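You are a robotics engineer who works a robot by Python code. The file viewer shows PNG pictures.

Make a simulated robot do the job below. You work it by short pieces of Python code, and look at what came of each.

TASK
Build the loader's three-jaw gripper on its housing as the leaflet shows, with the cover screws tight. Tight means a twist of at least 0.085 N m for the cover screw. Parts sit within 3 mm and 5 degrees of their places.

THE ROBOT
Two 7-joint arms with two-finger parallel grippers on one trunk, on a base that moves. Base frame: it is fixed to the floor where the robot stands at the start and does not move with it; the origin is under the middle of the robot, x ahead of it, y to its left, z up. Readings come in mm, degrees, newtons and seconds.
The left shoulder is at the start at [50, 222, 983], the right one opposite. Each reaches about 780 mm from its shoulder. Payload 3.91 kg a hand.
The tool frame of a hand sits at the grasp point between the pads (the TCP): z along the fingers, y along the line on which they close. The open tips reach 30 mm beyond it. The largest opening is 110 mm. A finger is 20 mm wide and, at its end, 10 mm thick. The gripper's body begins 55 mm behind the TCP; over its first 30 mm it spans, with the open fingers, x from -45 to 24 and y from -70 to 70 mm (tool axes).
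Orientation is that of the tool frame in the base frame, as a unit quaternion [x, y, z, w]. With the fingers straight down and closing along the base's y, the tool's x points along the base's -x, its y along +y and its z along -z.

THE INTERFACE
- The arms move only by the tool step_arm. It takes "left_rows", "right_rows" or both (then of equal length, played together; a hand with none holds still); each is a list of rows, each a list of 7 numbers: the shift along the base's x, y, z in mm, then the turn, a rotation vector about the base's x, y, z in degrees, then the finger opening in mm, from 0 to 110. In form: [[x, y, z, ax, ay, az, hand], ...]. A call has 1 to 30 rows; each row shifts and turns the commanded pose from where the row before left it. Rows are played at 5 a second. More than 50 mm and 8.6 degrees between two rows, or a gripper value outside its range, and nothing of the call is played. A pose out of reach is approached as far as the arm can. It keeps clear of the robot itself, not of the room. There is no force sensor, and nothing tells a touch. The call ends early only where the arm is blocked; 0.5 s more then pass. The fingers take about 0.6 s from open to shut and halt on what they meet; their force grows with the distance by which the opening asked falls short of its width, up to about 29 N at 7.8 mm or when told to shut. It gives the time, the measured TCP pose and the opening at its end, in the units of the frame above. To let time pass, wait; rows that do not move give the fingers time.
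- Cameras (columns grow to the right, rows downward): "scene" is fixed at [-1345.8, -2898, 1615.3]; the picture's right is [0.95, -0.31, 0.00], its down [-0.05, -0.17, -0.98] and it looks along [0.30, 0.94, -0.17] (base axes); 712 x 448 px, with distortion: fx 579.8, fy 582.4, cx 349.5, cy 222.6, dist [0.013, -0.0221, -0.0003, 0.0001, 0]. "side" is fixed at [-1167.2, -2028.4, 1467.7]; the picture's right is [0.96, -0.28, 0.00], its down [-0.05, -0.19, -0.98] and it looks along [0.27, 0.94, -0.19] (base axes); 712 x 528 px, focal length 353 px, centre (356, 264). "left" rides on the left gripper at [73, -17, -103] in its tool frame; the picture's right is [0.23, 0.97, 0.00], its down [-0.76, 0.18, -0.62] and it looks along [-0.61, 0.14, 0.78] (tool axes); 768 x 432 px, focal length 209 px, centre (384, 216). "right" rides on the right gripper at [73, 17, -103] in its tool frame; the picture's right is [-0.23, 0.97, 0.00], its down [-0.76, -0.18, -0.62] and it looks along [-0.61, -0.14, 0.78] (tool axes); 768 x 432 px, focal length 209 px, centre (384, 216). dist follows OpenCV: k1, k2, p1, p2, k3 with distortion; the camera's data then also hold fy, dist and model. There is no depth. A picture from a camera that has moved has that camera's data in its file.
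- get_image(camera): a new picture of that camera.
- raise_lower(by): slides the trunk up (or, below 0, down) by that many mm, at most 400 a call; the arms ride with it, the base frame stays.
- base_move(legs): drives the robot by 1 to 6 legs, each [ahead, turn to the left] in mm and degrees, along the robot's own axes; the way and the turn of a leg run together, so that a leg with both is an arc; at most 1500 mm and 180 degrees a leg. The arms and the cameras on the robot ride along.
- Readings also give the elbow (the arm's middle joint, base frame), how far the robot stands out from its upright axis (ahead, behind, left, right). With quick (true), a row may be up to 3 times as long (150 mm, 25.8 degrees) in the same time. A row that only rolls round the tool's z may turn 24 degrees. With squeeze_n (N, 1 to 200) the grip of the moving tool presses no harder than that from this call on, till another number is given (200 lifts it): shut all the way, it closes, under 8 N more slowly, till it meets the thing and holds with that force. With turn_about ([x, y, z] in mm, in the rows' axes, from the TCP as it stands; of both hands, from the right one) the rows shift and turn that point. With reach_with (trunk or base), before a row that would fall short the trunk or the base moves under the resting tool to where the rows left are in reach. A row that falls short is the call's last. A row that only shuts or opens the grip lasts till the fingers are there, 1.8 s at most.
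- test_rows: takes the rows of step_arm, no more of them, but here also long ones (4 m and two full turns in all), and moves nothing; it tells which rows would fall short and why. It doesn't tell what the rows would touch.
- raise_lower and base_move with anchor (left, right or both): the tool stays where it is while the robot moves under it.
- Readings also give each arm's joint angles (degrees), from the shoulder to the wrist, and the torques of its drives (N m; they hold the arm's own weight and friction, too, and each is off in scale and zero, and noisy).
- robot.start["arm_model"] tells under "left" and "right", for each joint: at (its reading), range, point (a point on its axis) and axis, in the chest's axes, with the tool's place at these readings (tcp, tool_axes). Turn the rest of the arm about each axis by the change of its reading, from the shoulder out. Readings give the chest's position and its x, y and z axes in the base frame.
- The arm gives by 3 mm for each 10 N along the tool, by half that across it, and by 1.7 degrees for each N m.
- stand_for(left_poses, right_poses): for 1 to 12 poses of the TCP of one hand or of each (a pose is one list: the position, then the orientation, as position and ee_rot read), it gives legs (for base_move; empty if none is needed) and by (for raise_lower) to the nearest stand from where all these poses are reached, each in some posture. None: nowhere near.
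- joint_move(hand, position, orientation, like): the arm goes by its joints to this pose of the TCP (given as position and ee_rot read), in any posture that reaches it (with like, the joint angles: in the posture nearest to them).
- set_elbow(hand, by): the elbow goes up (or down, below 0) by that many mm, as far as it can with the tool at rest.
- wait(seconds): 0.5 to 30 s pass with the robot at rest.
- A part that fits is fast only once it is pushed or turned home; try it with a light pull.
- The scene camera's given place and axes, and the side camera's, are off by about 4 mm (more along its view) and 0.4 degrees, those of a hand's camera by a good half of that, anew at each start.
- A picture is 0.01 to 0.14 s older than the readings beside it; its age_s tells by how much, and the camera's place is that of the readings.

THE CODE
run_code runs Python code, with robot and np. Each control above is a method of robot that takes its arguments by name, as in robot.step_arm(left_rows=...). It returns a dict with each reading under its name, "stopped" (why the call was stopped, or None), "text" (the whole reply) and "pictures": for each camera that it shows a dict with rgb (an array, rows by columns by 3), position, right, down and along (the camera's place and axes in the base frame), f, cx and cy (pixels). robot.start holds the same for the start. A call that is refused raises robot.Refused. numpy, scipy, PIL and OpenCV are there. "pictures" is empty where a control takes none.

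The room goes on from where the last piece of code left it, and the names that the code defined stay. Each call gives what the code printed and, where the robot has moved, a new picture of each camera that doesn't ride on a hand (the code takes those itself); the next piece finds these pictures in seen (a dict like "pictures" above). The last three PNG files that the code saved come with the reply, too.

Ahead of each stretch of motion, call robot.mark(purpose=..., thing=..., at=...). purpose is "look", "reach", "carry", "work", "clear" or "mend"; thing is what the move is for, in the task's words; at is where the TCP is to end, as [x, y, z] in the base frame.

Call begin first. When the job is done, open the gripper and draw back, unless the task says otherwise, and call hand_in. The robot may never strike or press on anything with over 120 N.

Request:
begin()

```text
The code runs in /workdir/runs/start0.
t: 0.0
left_position: [401.2, 48.8, 1103.2]
left_ee_rot: [-0.001, 1.0, 0.0, 0.0]
left_gripper_width: 109.9
left_joint angles: [126.9, 14.5, -82.5, 71.4, -58.7, 115.2, -113.4]
left_joint torques: [16.01, 1.33, 3.39, -2.79, 0.07, 0.0, 0.06]
left_elbow: [283.7, 275.8, 1159.0]
right_position: [291.2, -279.8, 1184.7]
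right_ee_rot: [0.001, 1.0, 0.0, 0.0]
right_gripper_width: 110.2
right_joint angles: [2.1, 146.1, 33.0, 83.5, -29.6, 115.2, -154.6]
right_joint torques: [4.35, 4.51, 2.86, -4.05, 0.0, 0.01, -0.01]
right_elbow: [55.9, -378.5, 1237.4]
trunk travel left (down, up): [-225.0, 257.0]
robot x, y, heading: [-1.8, 0.0, 0.1]
stands out: [446.0, 293.0, 344.0, 452.0]
chest position: [-0.3, 0.1, 983.4]
chest axes: [[1.0, 0.0, 0.0], [0.0, 1.0, 0.0], [0.0, 0.0, 1.0]]
at 0 s; pictures: scene, side
```

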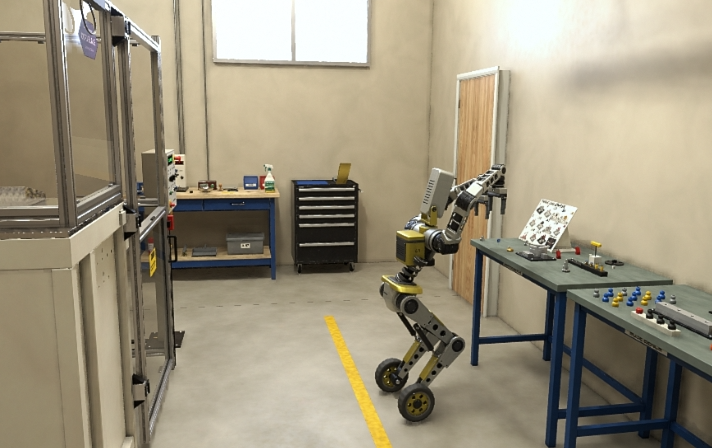

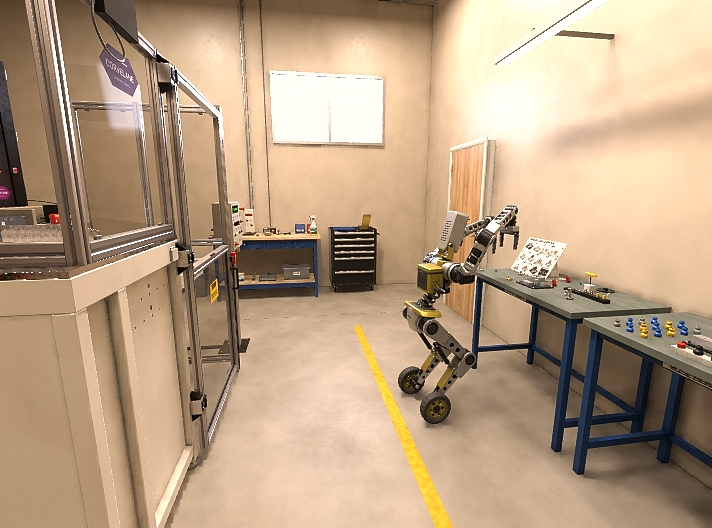

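```python
from PIL import Image
import json
def save(p,name,scale=1,crop=None):
    im=Image.fromarray(p['rgb'].astype(np.uint8))
    if crop: im=im.crop(crop)
    if scale!=1: im=im.resize((int(im.width*scale),int(im.height*scale)),Image.LANCZOS)
    im.save(name)
L=robot.get_image(camera='left'); R=robot.get_image(camera='right')
print(L['text']); print(L.keys())
pl=L['pictures']['left']; pr=R['pictures']['right']
print({k:v for k,v in pl.items() if k!='rgb'})
save(pl,'l.png',2); save(pr,'r.png',2)
print(robot.start.keys())
print(robot.start['arm_model'])
save(robot.start['pictures']['scene'],'s.png',5,(460,180,712,330))
```

```text
taken
dict_keys(['stopped', 'text', 'taken', 'pictures'])
{'position': array([ 327.5,   31.8, 1206.6]), 'right': array([-0.2291,  0.9734, -0.001 ]), 'down': array([0.7617, 0.1798, 0.6225]), 'along': array([ 0.6061,  0.1419, -0.7826]), 'f': 209.4, 'cx': 384.0, 'cy': 216.0, 'age_s': 0.047}
dict_keys(['stopped', 'text', 't', 'left_position', 'left_ee_rot', 'left_gripper_width', 'left_joint angles', 'left_joint torques', 'left_elbow', 'right_position', 'right_ee_rot', 'right_gripper_width', 'right_joint angles', 'right_joint torques', 'right_elbow', 'trunk travel left (down, up)', 'robot x, y, heading', 'stands out', 'chest position', 'chest axes', 'pictures', 'arm_model'])
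{'left': {'at': [126.91, 14.52, -82.51, 71.42, -58.7, 115.16, -113.42], 'range': [[-66.0, 170.0], [-23.0, 147.0], [-147.0, 147.0], [2.0, 144.0], [-164.0, 164.0], [-115.0, 115.0], [-172.0, 172.0]], 'point': [[50.0, 157.8, 0.0], [50.0, 222.2, 0.0], [119.1, 244.6, 51.9], [282.8, 277.7, 178.1], [329.9, 212.1, 226.7], [400.6, 49.6, 310.0], [400.6, 49.5, 255.0]], 'axis': [[0.0, -1.0, 0.0], [-0.6005, 0.0, 0.7996], [-0.774, -0.2508, -0.5813], [0.6215, -0.1261, -0.7732], [-0.361, 0.8298, -0.4255], [0.917, 0.399, 0.0002], [-0.0003, 0.0003, 1.0]], 'slides': [False, False, False, False, False, False, False], 'tcp': [400.7, 49.5, 120.0], 'tool_axes': [[-1.0, -0.0016, -0.0003], [-0.0016, 1.0, -0.0003], [0.0003, -0.0003, -1.0]]}, 'right': {'at': [2.15, 146.11, 32.96, 83.52, -29.64, 115.16, -154.64], 'range': [[-66.0, 170.0], [-23.0, 147.0], [-147.0, 147.0], [2.0, 144.0], [-164.0, 164.0], [-115.0, 115.0], [-172.0, 172.0]], 'point': [[50.0, -157.8, 0.0], [50.0, -222.2, 0.0], [47.2, -272.0, 74.1], [57.3, -379.2, 253.6], [130.2, -355.7, 308.5], [290.5, -280.2, 392.0], [290.5, -280.2, 337.0]], 'axis': [[0.0, -1.0, 0.0], [-0.9993, 0.0, -0.0375], [-0.0311, -0.5576, 0.8295], [-0.5611, 0.6965, 0.4472], [0.8183, 0.3858, 0.426], [-0.4263, 0.9046, -0.0003], [0.001, 0.0002, -1.0]], 'slides': [False, False, False, False, False, False, False], 'tcp': [290.7, -280.1, 202.0], 'tool_axes': [[-1.0, 0.0022, -0.001], [0.0022, 1.0, 0.0002], [0.001, 0.0002, -1.0]]}}
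at 0 s; pictures: l.png, r.png, s.png
```

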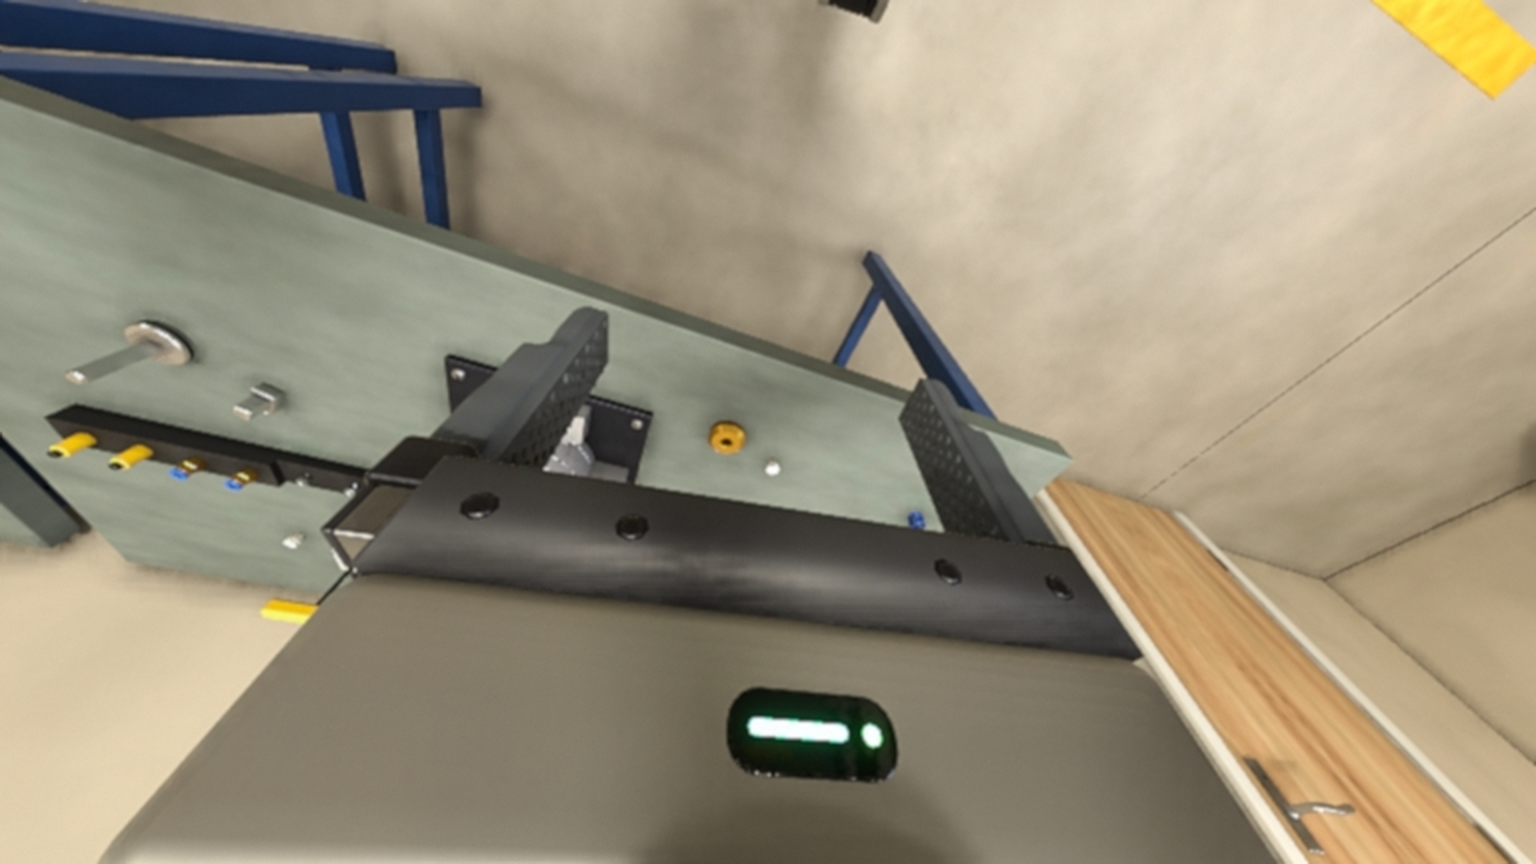

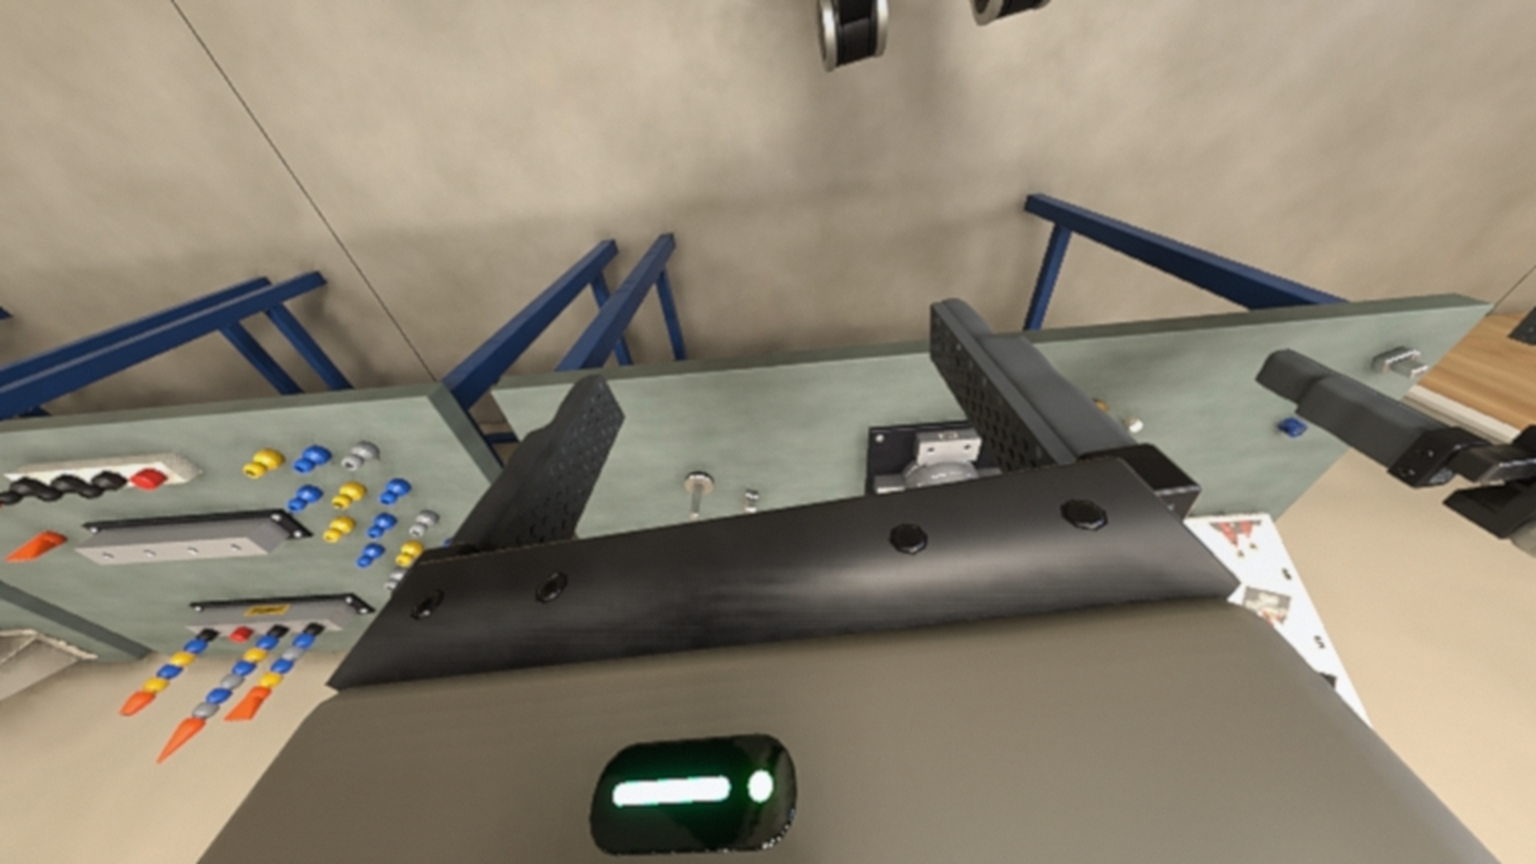

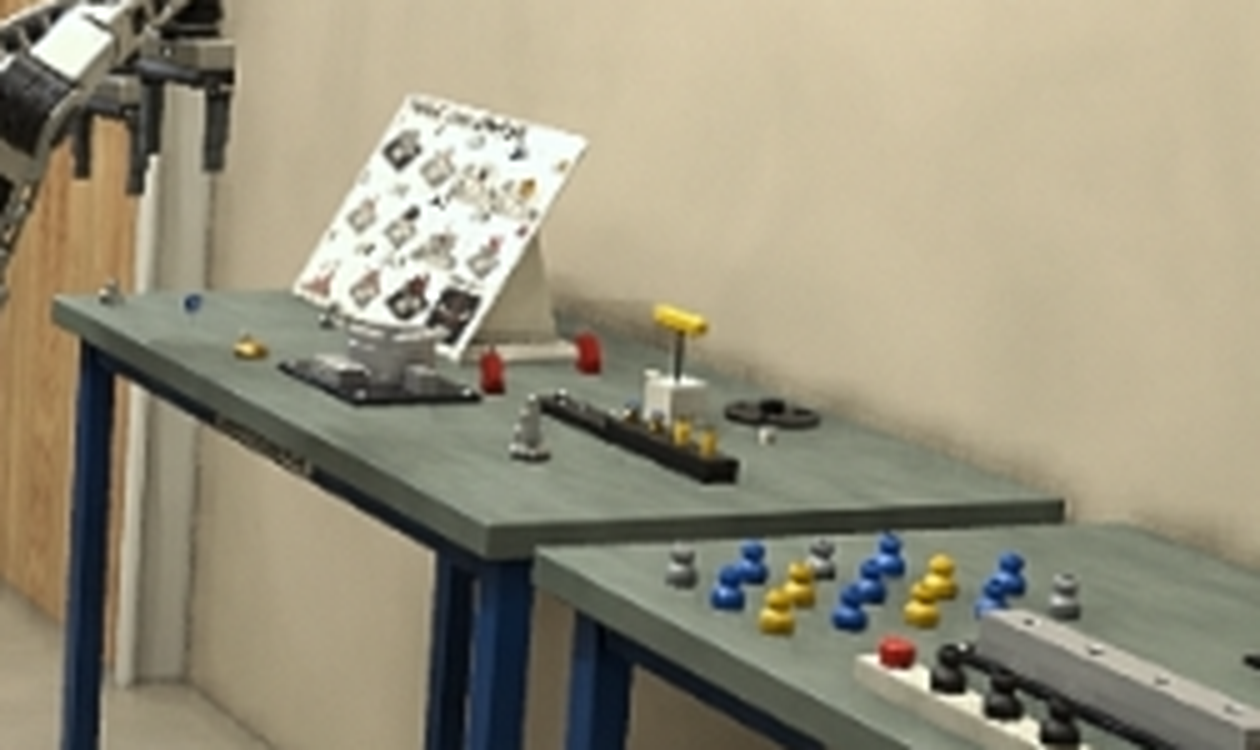

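```python
import cv2
from scipy.spatial.transform import Rotation as Rot
np.set_printoptions(precision=1,suppress=True,linewidth=150)
def ray(p,u,v):
    fx=p['f']; fy=p.get('fy',fx)
    if p.get('dist') is not None:
        K=np.array([[fx,0,p['cx']],[0,fy,p['cy']],[0,0,1.]])
        x,y=cv2.undistortPoints(np.array([[[u,v]]],float),K,np.array(p['dist'],float))[0,0]
    else: x,y=(u-p['cx'])/fx,(v-p['cy'])/fy
    d=np.array(p['along'])+x*np.array(p['right'])+y*np.array(p['down'])
    return np.array(p['position'],float),d/np.linalg.norm(d)
def onz(p,u,v,z):
    o,d=ray(p,u,v); return o+d*(z-o[2])/d[2]
def tri(*obs):
    A=np.zeros((3,3));b=np.zeros(3);rs=[]
    for p,u,v in obs:
        o,d=ray(p,u,v);M=np.eye(3)-np.outer(d,d);A+=M;b+=M@o;rs.append((o,M))
    X=np.linalg.solve(A,b)
    return X,[round(float(np.linalg.norm(M@(X-o))),1) for o,M in rs]
def proj(p,X):
    X=np.atleast_2d(X)-np.array(p['position'])
    z=X@np.array(p['along']);x=X@np.array(p['right'])/z;y=X@np.array(p['down'])/z
    return np.stack([p['cx']+p['f']*x,p['cy']+p.get('fy',p['f'])*y],-1).squeeze()
sc=robot.start['pictures']['scene']; sd=robot.start['pictures']['side']
print({k:v for k,v in sc.items() if k!='rgb'})
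S=lambda x,y:(sc,460+x/5,180+y/5)
print('piston base',tri((pl,158/2,342/2),(pr,699/2,481/2),S(530,455)))
print('plate corner screw',tri((pl,458/2,374/2),(pr,879/2,438/2)))
print('ball',tri((pl,772/2,467/2),(pr,1135/2,425/2)))
print('blue',tri((pl,916/2,520/2),(pr,1292/2,427/2),S(192,302)))
print('corner',tri((pl,1070/2,458/2),(pr,1492/2,305/2),S(55,298)))
save(sd,'sd.png',7,(470,225,680,325))
```

```text
{'position': array([-1345.8, -2898. ,  1615.3]), 'right': array([ 1. , -0.3,  0. ]), 'down': array([-0.1, -0.2, -1. ]), 'along': array([ 0.3,  0.9, -0.2]), 'f': 579.8, 'cx': 349.5, 'cy': 222.6, 'fy': 582.4, 'dist': array([ 0., -0., -0.,  0.,  0.]), 'model': 'radial', 'age_s': 0.023}
piston base (array([ 621.1, -464.9,  852.2]), [7.4, 3.2, 7.0])
plate corner screw (array([ 586. , -201.6,  870.1]), [1.1, 1.1])
ball (array([628.5, 106.6, 877.9]), [0.5, 0.5])
blue (array([709.4, 327.2, 846.5]), [4.9, 8.4, 4.3])
corner (array([577. , 461.9, 835.7]), [5.4, 11.1, 12.0])
at 0 s; pictures: sd.png
```

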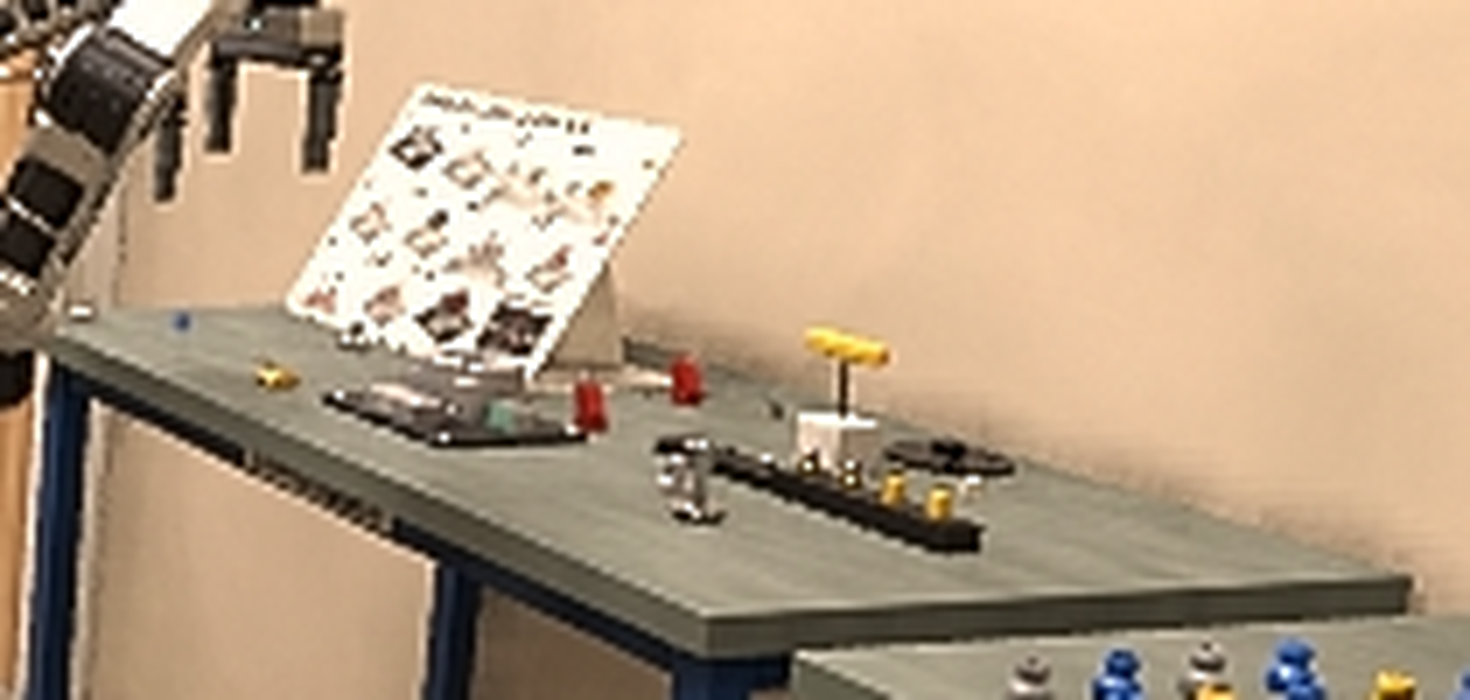

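```python
np.set_printoptions(precision=2,suppress=True,linewidth=150)
D=lambda x,y:(sd,470+x/7,225+y/7)
for n,a,b in [('BL',(295,290),(286,303)),('BR',(455,360),(530,380)),('red1',(492,392),(590,430)),('red2',(588,372),(686,402)),('cover',(772,418),(950,460)),('key block',(675,425),(838,470)),('rack end',(720,480),(950,550)),('rack start',(545,410),(665,455)),('table corner near',(490,525),(705,618)),('table corner far',(1062,500),(1410,578)),('brass',(250,355),(275,385)),('thing',(108,300),(80,318)),('white',(766,442),(968,492)),('plate c',(355,403),(440,445)),('plate c2',(480,398),(585,438)),('plate c3',(280,367),(325,402))]:
    print(n,onz(*S(*a),850),onz(*D(*b),850))
for n,a,b in [('TL',(413,95),(422,85)),('TR',(588,138),(682,130)),('key',(680,320),(848,345))]:
    print(n,tri(S(*a),D(*b)))
print(tri((pr,1270/2,513/2),S(295,290)))
```

```text
BL [869.04 327.77 850.  ] [919.04 438.38 850.  ]
BR [809.72 -84.59 850.  ] [892.71  31.32 850.  ]
red1 [ 747.99 -232.92  850.  ] [ 786.39 -154.15  850.  ]
red2 [ 916.88 -184.08  850.  ] [971.26 -90.7  850.  ]
cover [ 959.15 -426.63  850.  ] [1021.37 -336.05  850.  ]
key block [ 837.7  -419.76  850.  ] [ 889.65 -333.97  850.  ]
rack end [ 723.97 -616.72  850.  ] [ 759.29 -549.42  850.  ]
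rack start [ 749.22 -321.28  850.  ] [ 779.94 -248.21  850.  ]
table corner near [ 402.93 -681.42  850.  ] [ 420.58 -628.63  850.  ]
table corner far [ 987.48 -778.91  850.  ] [1041.68 -707.18  850.  ]
brass [595.05  12.33 850.  ] [617.29  87.39 850.  ]
thing [601.13 346.39 850.  ] [624.53 432.98 850.  ]
white [ 877.54 -508.5   850.  ] [ 935.96 -422.6   850.  ]
plate c [ 570.59 -230.1   850.  ] [ 603.2  -159.83  850.  ]
plate c2 [ 716.99 -252.76  850.  ] [ 757.32 -177.27  850.  ]
plate c3 [592.76 -52.88 850.  ] [616.21  11.53 850.  ]
TL (array([1190.6 ,  544.39, 1081.36]), [14.7, 14.7])
TR (array([1099.58,   67.71, 1091.43]), [13.2, 13.2])
key (array([ 976.61, -256.74,  933.93]), [11.5, 11.5])
(array([939.11, 430.75, 825.23]), [0.7, 0.7])
at 0 s; pictures: none, as the robot has not moved
```

```python
for z in (850,865):
    print(z,[onz(pl,u/2,v/2,z) for u,v in [(0,98),(500,266),(1070,458)]],[onz(pr,u/2,v/2,z) for u,v in [(495,388),(930,355),(1492,305)]])
def ony(p,u,v,y):
    o,d=ray(p,u,v); return o+d*(y-o[1])/d[1]
print('knee',ony(sc,465,345,-200),'hip',ony(sc,423,290,-100),'chest',ony(sc,428,250,-100))
save(sc,'s.png',4,(360,150,620,430))
```

```text
850 [array([ 444.42, -467.  ,  850.  ]), array([ 483.77, -159.64,  850.  ]), array([561.27, 441.23, 850.  ])] [array([ 412.74, -654.71,  850.  ]), array([ 489.01, -132.18,  850.  ]), array([565.87, 456.8 , 850.  ])]
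865 [array([ 439.5 , -446.02,  865.  ]), array([ 477.19, -151.59,  865.  ]), array([551.44, 424.  , 865.  ])] [array([ 406.04, -641.27,  865.  ]), array([ 479.69, -136.64,  865.  ]), array([553.92, 432.16, 865.  ])]
knee [ 195.43 -200.    394.13] hip [ -19.18 -100.    698.91] chest [   5.23 -100.    920.98]
at 0 s; pictures: s.png
```

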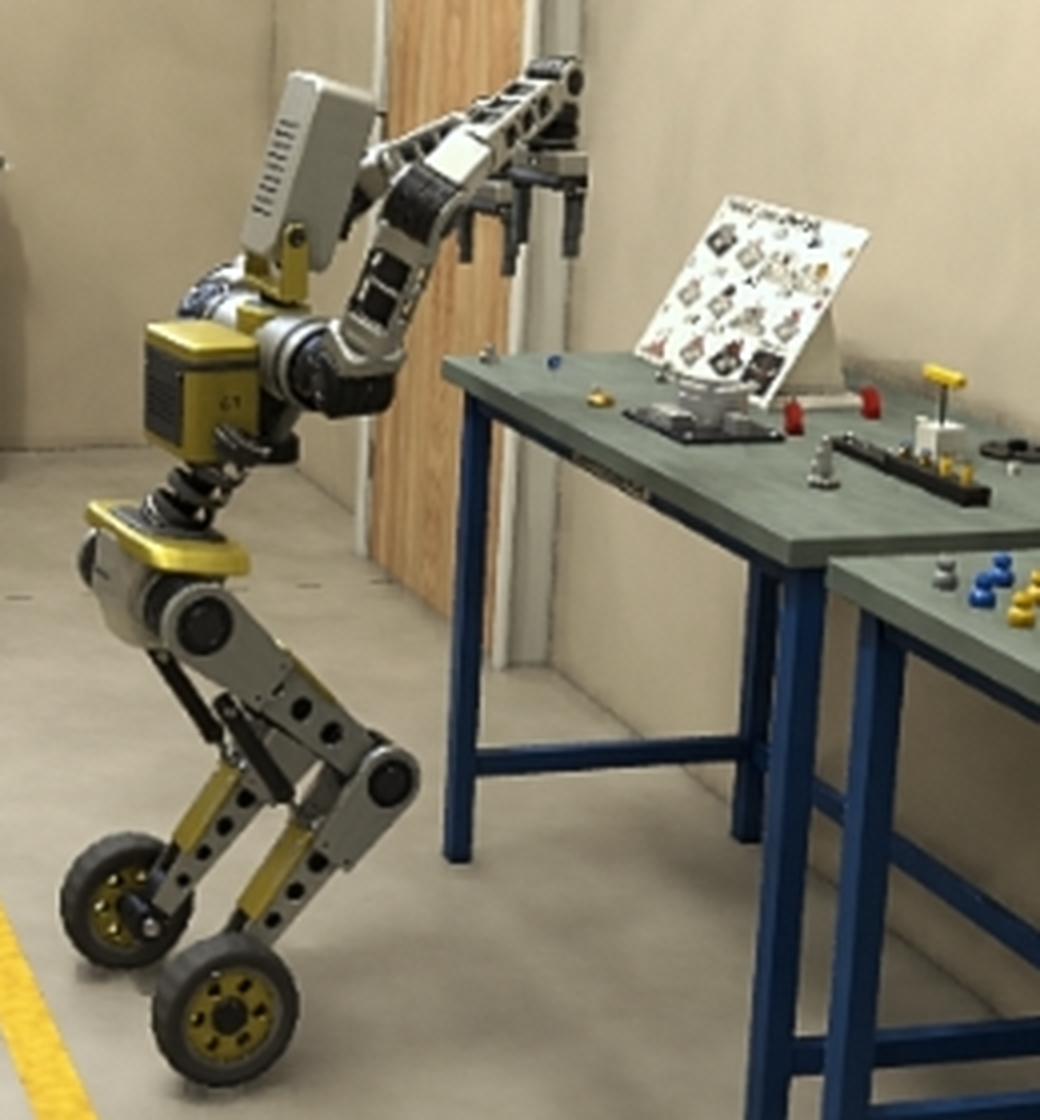

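```python
AM=robot.start['arm_model']
def fk(hand,q,full=False):
    m=AM[hand]; Rm=np.eye(3); t=np.zeros(3); pts=[];axs=[]
    for i in range(7):
        a=np.array(m['axis'][i],float);a/=np.linalg.norm(a);p=np.array(m['point'][i],float)
        pts.append(Rm@p+t);axs.append(Rm@a)
        Ri=Rot.from_rotvec(a*np.radians(q[i]-m['at'][i])).as_matrix()
        t=Rm@(p-Ri@p)+t; Rm=Rm@Ri
    P=Rm@np.array(m['tcp'])+t; T=Rm@np.array(m['tool_axes']).T
    return (P,T,np.array(pts),np.array(axs)) if full else (P,T)
from scipy.optimize import least_squares
def ik(hand,P,T,q0=None,marg=3):
    m=AM[hand]; lo=np.array(m['range'])[:,0]+marg; hi=np.array(m['range'])[:,1]-marg
    q0=np.clip(np.array(m['at'] if q0 is None else q0,float),lo+.01,hi-.01)
    def f(q):
        p,t=fk(hand,q); return np.r_[p-P,Rot.from_matrix(t@T.T).as_rotvec()*300,(q-q0)*0.003]
    r=least_squares(f,q0,bounds=(lo,hi),max_nfev=60); return r.x,np.linalg.norm(r.fun[:6])
DOWN=np.diag([-1.,1,-1])
def RZ(a): return Rot.from_euler('z',a,degrees=True).as_matrix()
def RY(a): return Rot.from_euler('y',a,degrees=True).as_matrix()
def RX(a): return Rot.from_euler('x',a,degrees=True).as_matrix()
for h in (983,1083,1160,1240):
    for P in ([340,-50,900],[340,-50,1020],[600,-300,870],[630,-300,930],[300,-400,870]):
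        q,e=ik('right',np.array(P)-[0,0,h],DOWN,[60,40,-30,80,0,80,0]); print(h,P,q.round(0),round(e,1))
print(robot.stand_for(right_poses=[[660,-120,950,0,1,0,0],[960,-420,880,0,1,0,0],[620,-460,880,0,1,0,0]],left_poses=[[660,-120,950,0,1,0,0],[600,390,880,0,1,0,0]]))
```

```text
983 [340, -50, 900] [ 94.  24. -72. 114. -79. 106. -88.] 0.0
983 [340, -50, 1020] [112.  21. -70. 100. -63. 112. -92.] 0.0
983 [600, -300, 870] [  98.   29.  -91.   42.  -87.   97. -166.] 0.0
983 [630, -300, 930] [ 103.   23.  -89.   32.  -90.  102. -169.] 24.9
983 [300, -400, 870] [  54.   96.  -40.  123.  -79.  100. -151.] 0.0
1083 [340, -50, 900] [ 83.  26. -81. 118. -93.  98. -89.] 0.0
1083 [340, -50, 1020] [ 97.  24. -72. 112. -76. 107. -89.] 0.0
1083 [600, -300, 870] [  88.   30.  -92.   45.  -89.   87. -165.] 0.0
1083 [630, -300, 930] [  94.   24.  -90.   34.  -90.   92. -169.] 13.7
1083 [300, -400, 870] [  41.   98.  -50.  125.  -90.   80. -151.] 0.0
1160 [340, -50, 900] [  78.   27.  -91.  116. -103.   89.  -90.] 0.0
1160 [340, -50, 1020] [ 93.  26. -83. 117. -84.  97. -89.] 0.0
1160 [600, -300, 870] [  81.   27.  -95.   40.  -88.   78. -168.] 0.0
1160 [630, -300, 930] [  87.   24.  -92.   34.  -90.   84. -169.] 13.7
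1160 [300, -400, 870] [  33.   93.  -56.  121. -100.   69. -149.] 0.0
1240 [340, -50, 900] [  73.   25. -101.  110. -111.   78.  -91.] 0.0
1240 [340, -50, 1020] [ 80.  27. -86. 117. -98.  94. -90.] 0.0
1240 [600, -300, 870] [  73.   24.  -94.   33.  -90.   70. -169.] 10.7
1240 [630, -300, 930] [  79.   23.  -94.   32.  -90.   76. -169.] 21.4
1240 [300, -400, 870] [  30.   85.  -65.  113. -110.   61. -148.] 0.0
{'stopped': None, 'text': 'legs: None\nby: None', 'legs': None, 'by': None, 'pictures': {}}
at 0 s; pictures: scene, side
```

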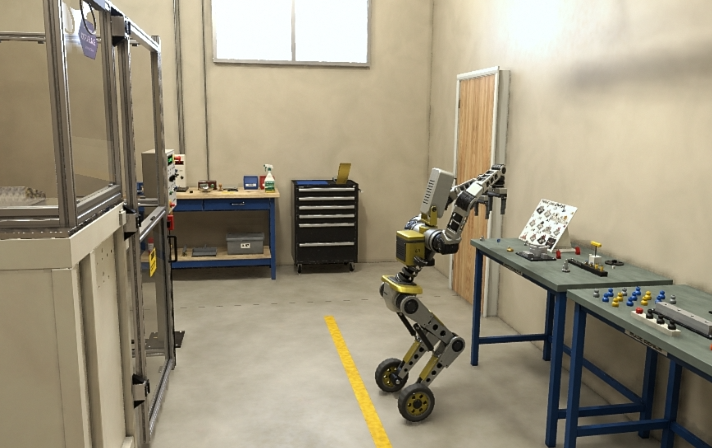

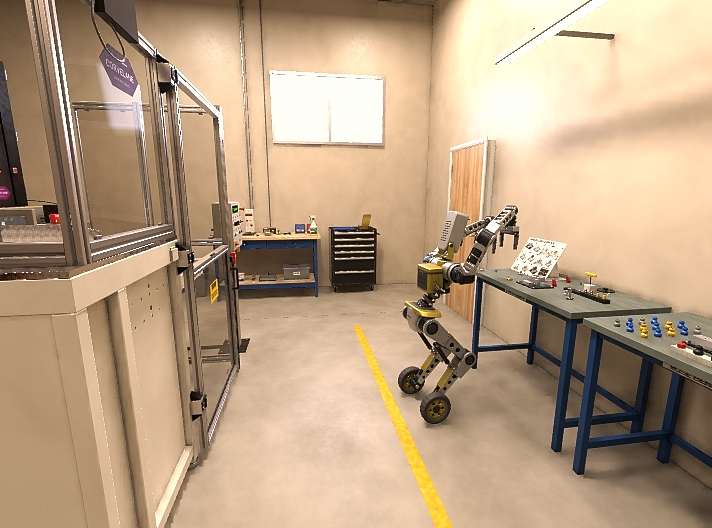

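```python
robot.mark(purpose='reach',thing='the bench with the housing',at=[720,-20,1240])
r=robot.raise_lower(by=140)
r=robot.base_move(legs=[[320,-7.6]])
print(r['text'])
def pic(c):
    return robot.get_image(camera=c)['pictures'][c]
pl1=pic('left');pr1=pic('right')
save(pl1,'l.png',2); save(pr1,'r.png',2)
```

```text
t: 4.7
left_position: [719.5, -22.7, 1242.5]
left_ee_rot: [0.065, 0.998, 0.0, 0.0]
left_gripper_width: 109.9
left_joint angles: [126.9, 14.5, -82.5, 71.5, -58.7, 115.1, -113.4]
left_joint torques: [16.37, 1.87, 3.35, -2.77, 0.06, 0.04, 0.06]
left_elbow: [635.4, 219.7, 1303.3]
right_position: [566.6, -337.0, 1324.4]
right_ee_rot: [0.066, 0.998, 0.0, 0.002]
right_gripper_width: 110.2
right_joint angles: [2.2, 146.1, 32.8, 83.6, -29.6, 115.1, -154.7]
right_joint torques: [4.44, 4.2, 2.94, -3.96, 0.02, 0.01, -0.03]
right_elbow: [321.6, -405.9, 1376.1]
trunk travel left (down, up): [-365.0, 117.0]
robot x, y, heading: [313.5, -20.1, -7.4]
stands out: [446.0, 293.0, 344.0, 452.0]
chest position: [314.8, -20.2, 1122.6]
chest axes: [[0.9914, -0.1308, -0.0003], [0.1308, 0.9914, 0.0], [0.0003, -0.0001, 1.0]]
at 5 s; pictures: scene, side, l.png, r.png
```

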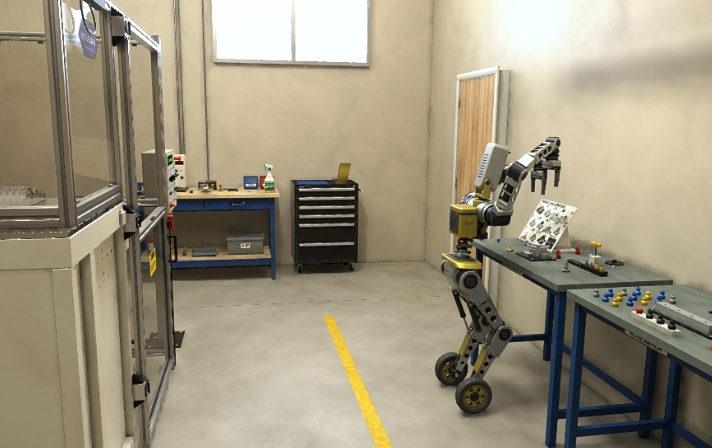

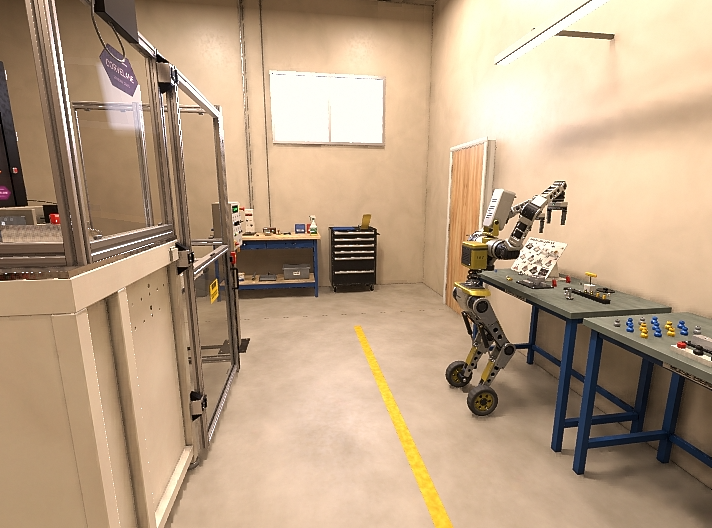

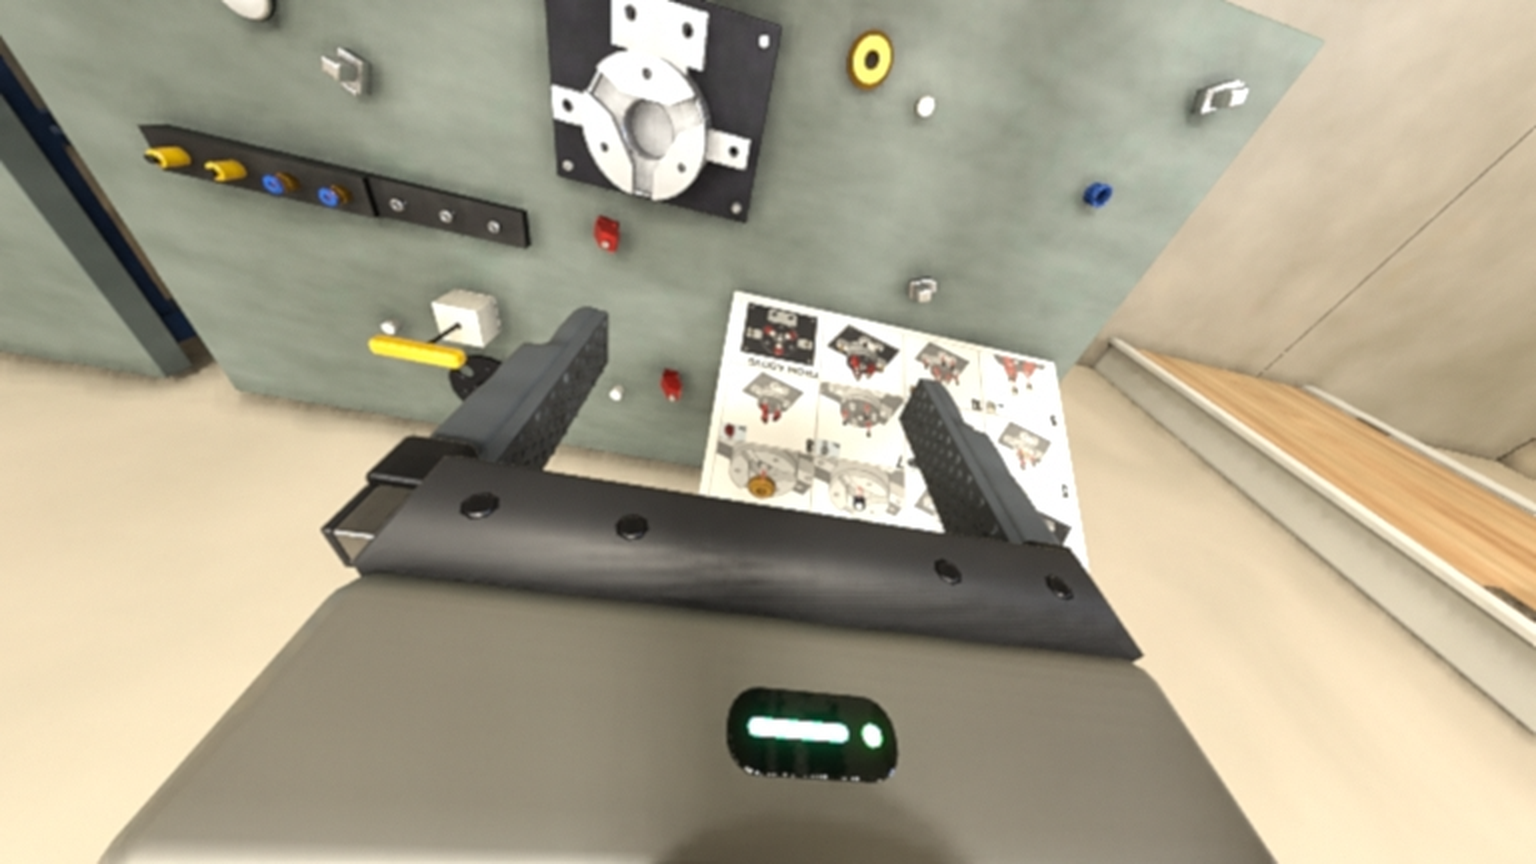

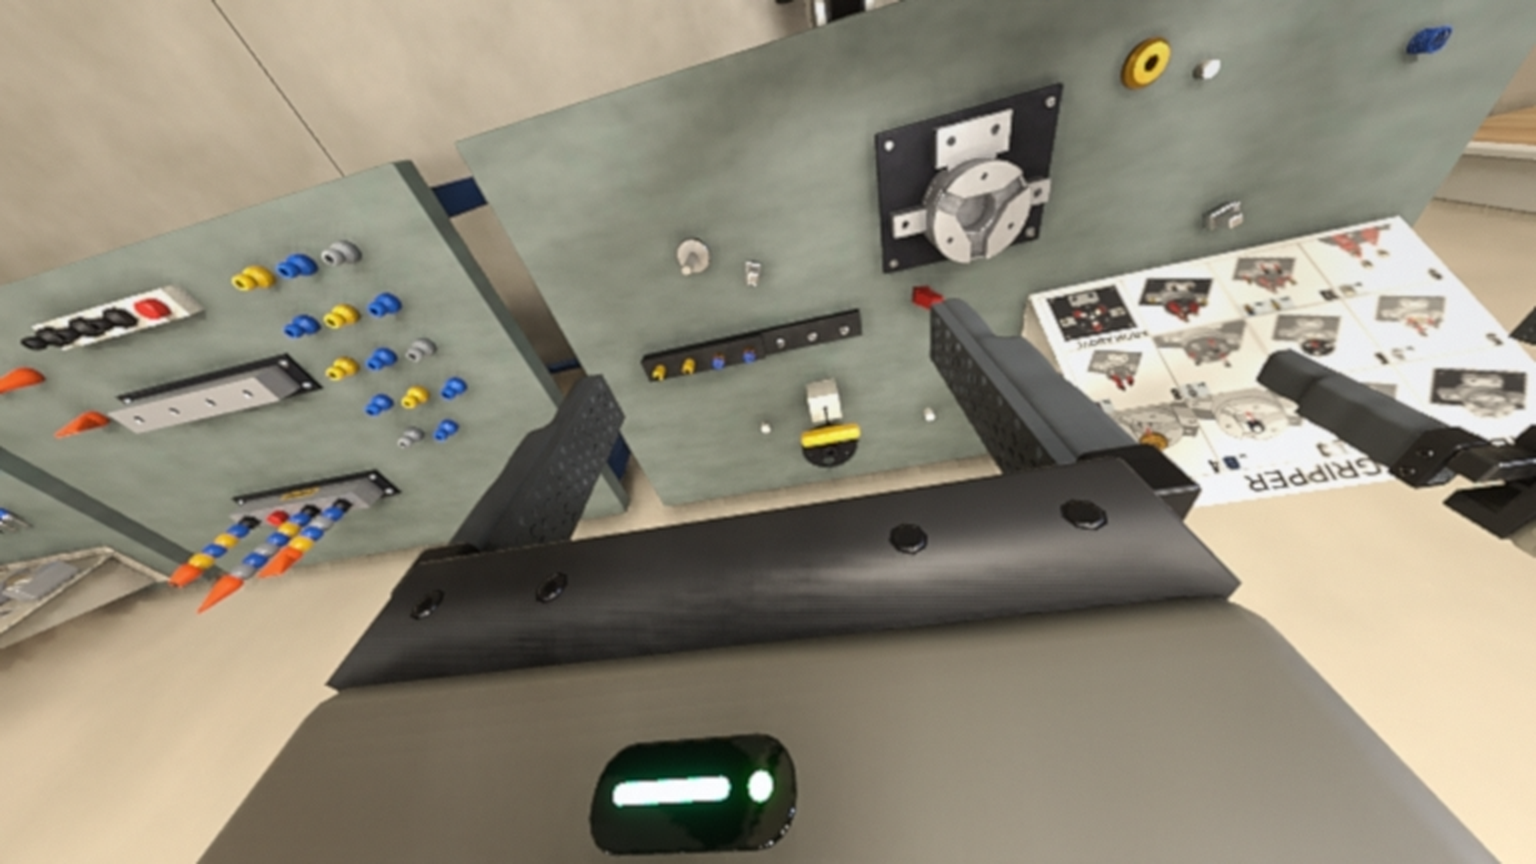

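```python
def T2(a,b,pa=pl1,pb=pr1): return tri((pa,a[0]/2-.25,a[1]/2-.25),(pb,b[0]/2-.25,b[1]/2-.25))
for n,a,b in [('plate screw FL',(763,41),(1050,101)),('plate screw BL',(736,208),(1030,232)),('plate screw BR',(567,165),(893,263)),('hole front',(647,73),(984,176)),('hole BR',(604,147),(950,240)),('brass',(871,59),(1150,63)),('pin',(926,106),(1210,68)),('blue',(1100,195),(1436,40)),('jaw2',(924,294),(1232,218)),('leaf BR',(736,292),(1031,294)),('leaf BL',(1055,362),(1399,216)),('screw1',(493,227),(844,330)),('screw3',(397,205),(780,343)),('pin2',(388,327),(765,428)),('pin3',(616,393),(929,415)),('key',(417,351),(830,436)),('table far corner',(238,390),(665,505))]:
    print(n,*T2(a,b))
def warp(p,O,ex,ey,w,h,res):
    u,v=np.meshgrid(np.arange(int(w/res)),np.arange(int(h/res)))
    X=np.array(O)+u[...,None]*res*np.array(ex)+v[...,None]*res*np.array(ey)
    uv=proj(p,X.reshape(-1,3)).reshape(u.shape+(2,)).astype(np.float32)
    return cv2.remap(p['rgb'].astype(np.uint8),uv[...,0],uv[...,1],cv2.INTER_CUBIC)
Image.fromarray(warp(pl1,[1100,500,860],[0,-1,0],[-1,0,0],1200,650,0.8)).save('a.png')
Image.fromarray(warp(pr1,[1100,500,860],[0,-1,0],[-1,0,0],1200,650,0.8)).save('b.png')
```

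```text
plate screw FL [604.85 -37.6  873.19] [4.2, 4.2]
plate screw BL [732.05 -54.29 872.27] [2.9, 2.9]
plate screw BR [ 710.86 -217.95  869.61] [3.7, 3.7]
hole front [ 636.06 -123.65  924.47] [3.5, 3.5]
hole BR [ 686.99 -162.81  925.55] [3.4, 3.4]
brass [607.45  53.97 873.49] [3.7, 3.7]
pin [633.15 110.74 873.22] [3.8, 3.8]
blue [683.6  300.31 881.77] [3.4, 3.4]
jaw2 [792.26 156.86 890.79] [3.4, 3.4]
leaf BR [818.76 -50.01 867.77] [3.6, 3.6]
leaf BL [866.56 355.15 876.84] [1.7, 1.7]
screw1 [ 772.46 -299.89  880.32] [3.0, 3.0]
screw3 [ 761.71 -391.12  876.31] [3.5, 3.5]
pin2 [ 905.13 -469.61  866.68] [2.7, 2.7]
pin3 [ 974.22 -205.38  868.57] [1.9, 1.9]
key [ 874.19 -359.15  969.81] [1.1, 1.1]
table far corner [1035.44 -741.19  846.53] [3.6, 3.6]
at 5 s; pictures: a.png, b.png
```

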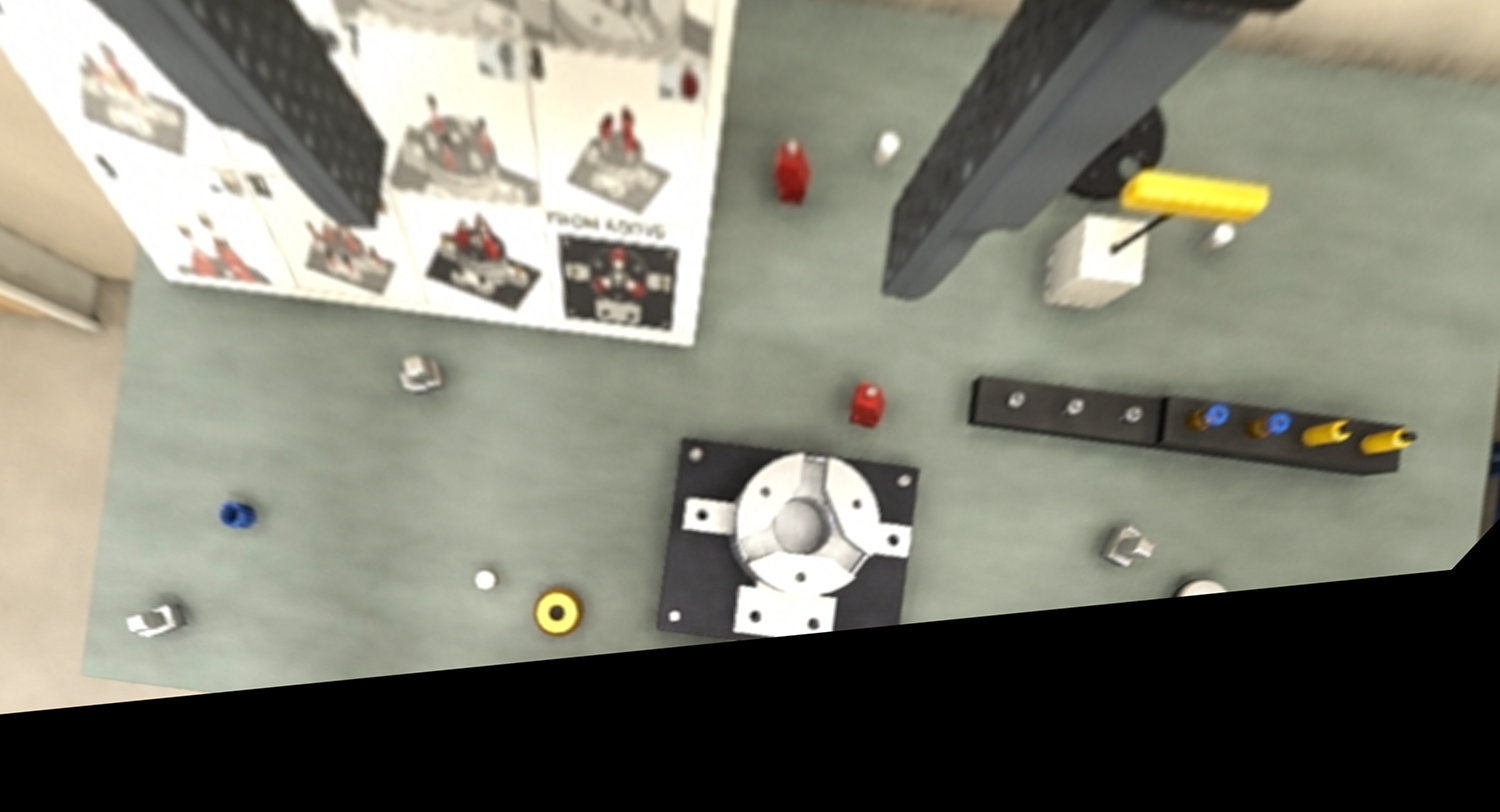

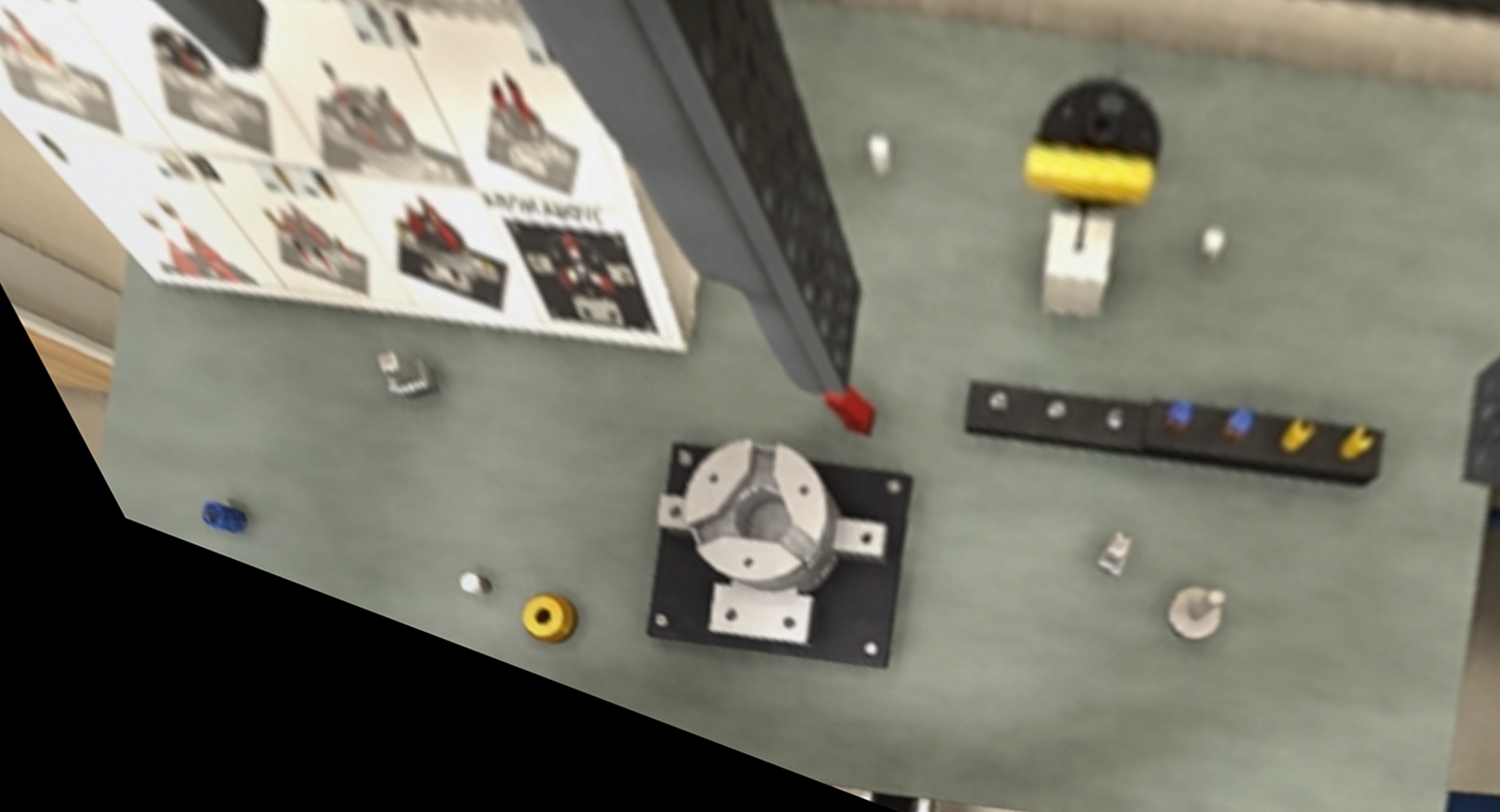

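```python
for n,a,b in [('from above c',(780,334),(1088,314)),('brass pic',(762,487),(1152,441)),('spring pic',(860,503),(1258,427)),('p5',(1025,440),(1410,310)),('p10',(942,360),(1265,273)),('5',(1066,491),(1492,337))]:
    print(n,*T2(a,b))
print(T2((0,0),(0,0),pl1,pr1) and tri((pr1,1198/2,505/2),S(588,138),D(682,130)))
```

```text
from above c [850.01   2.86 905.12] [1.5, 1.5]
brass pic [ 936.88   -8.1  1061.47] [1.4, 1.4]
spring pic [ 942.81   88.   1070.02] [0.1, 0.1]
p5 [911.22 280.42 988.75] [0.3, 0.3]
p10 [860.91 192.05 914.44] [0.1, 0.1]
5 [ 947.76  329.17 1024.35] [1.7, 1.7]
(array([1059.86,   36.94, 1092.51]), [18.7, 15.0, 17.9])
at 5 s; pictures: none, as the robot has not moved
```

```python
TA=-7.5
RT=RZ(TA)
def W(*p): return RT@np.array(p if len(p)==3 else p[0],float)
def Ti(p): return RT.T@np.array(p,float)
ST={}
def upd(r):
    for k,v in r.items():
        if k not in('pictures','text'): ST[k]=v
    return r
upd(r)
def pose(h): return np.array(ST[h+'_position'],float),Rot.from_quat(ST[h+'_ee_rot']).as_matrix()
GR={'left':110.,'right':110.}
def ori(yaw=0,pitch=0,roll=0):
    # table-frame yaw; pitch>0 leans the fingers away from the camera side
    return RT@RZ(yaw)@RY(-pitch)@RX(roll)@DOWN
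def mkrows(h,wps,v=42.,w=7.5,start=None,g0=None,ease=True,rad=25.):
    # wps: list of (P base, R or None, opening or None); corners are rounded
    P,Rm=pose(h) if start is None else start
    g=GR[h] if g0 is None else g0
    Ps=[P];Rs=[Rm];Gs=[g]
    for p,rr,gg in wps:
        Ps.append(np.array(p,float));Rs.append(Rs[-1] if rr is None else rr);Gs.append(Gs[-1] if gg is None else gg)
    d=[];rv=[]
    for i in range(len(Ps)-1):
        a=Rot.from_matrix(Rs[i+1]@Rs[i].T).as_rotvec(); rv.append(a)
        d.append(max(np.linalg.norm(Ps[i+1]-Ps[i])/v,np.degrees(np.linalg.norm(a))/w,1e-3))
    cum=np.r_[0,np.cumsum(d)];tot=cum[-1]
    if ease and tot>1.5:
        n=int(np.ceil(tot+1.0)); wt=np.ones(n);wt[0]=.55;wt[-1]=.45
    else:
        n=max(1,int(np.ceil(tot))); wt=np.ones(n)
    s=np.cumsum(wt)/wt.sum()*tot
    rows=[];pp=P;pr_=Rm
    for t in s:
        i=min(np.searchsorted(cum,t-1e-9)-1,len(d)-1);i=max(i,0);f=min(1,(t-cum[i])/d[i])
        p=Ps[i]+f*(Ps[i+1]-Ps[i]);rr=Rot.from_rotvec(rv[i]*f).as_matrix()@Rs[i];gg=Gs[i]+f*(Gs[i+1]-Gs[i])
        rows.append([*(p-pp),*np.degrees(Rot.from_matrix(rr@pr_.T).as_rotvec()),gg]);pp=p;pr_=rr
    return [[float(x) for x in r_] for r_ in rows]
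def show(h):
    P,Rm=pose(h); M=RT.T@Rm@DOWN.T
    e=Rot.from_matrix(M).as_euler('ZYX',degrees=True)
    print(h,'T',Ti(P).round(1),'yaw,pitch,roll',np.round([e[0],-e[1],e[2]],1),'w',ST[h+'_gripper_width'],'q',np.round(ST[h+'_joint angles']),'t',ST['t'])
def play(left=None,right=None,**kw):
    n=max(len(left or []),len(right or []))
    if left and len(left)<n: left=left+[[0]*6+[left[-1][6]]]*(n-len(left))
    if right and len(right)<n: right=right+[[0]*6+[right[-1][6]]]*(n-len(right))
    for i in range(0,n,30):
        a={}
        if left: a['left_rows']=left[i:i+30]
        if right: a['right_rows']=right[i:i+30]
        r=upd(robot.step_arm(**a,**kw))
        if left: GR['left']=a['left_rows'][-1][6]
        if right: GR['right']=a['right_rows'][-1][6]
        if r['stopped']: print('STOPPED',r['stopped']); print(r['text']); break
    if left: show('left')
    if right: show('right')
    return r
def test(h,rows):
    r=robot.test_rows(**{h+'_rows':rows[:30]}); print(r['text']); return r
rows=mkrows('left',[(W(800,150,1140),ori(0,28),None),(W(843,200,1068),ori(0,42),None)])
print(len(rows)); r=test('left',rows); print(r.keys())
rows2=mkrows('left',[(W(800,150,1140),ori(0,28),None),(W(843,200,1068),ori(0,42),None),(W(843,350,1068),ori(0,42),None)])
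r=test('left',rows2)
```

```text
8
every row is in reach
dict_keys(['stopped', 'text', 'every row is in reach', 'pictures'])
every row is in reach
at 5 s; pictures: scene, side
```

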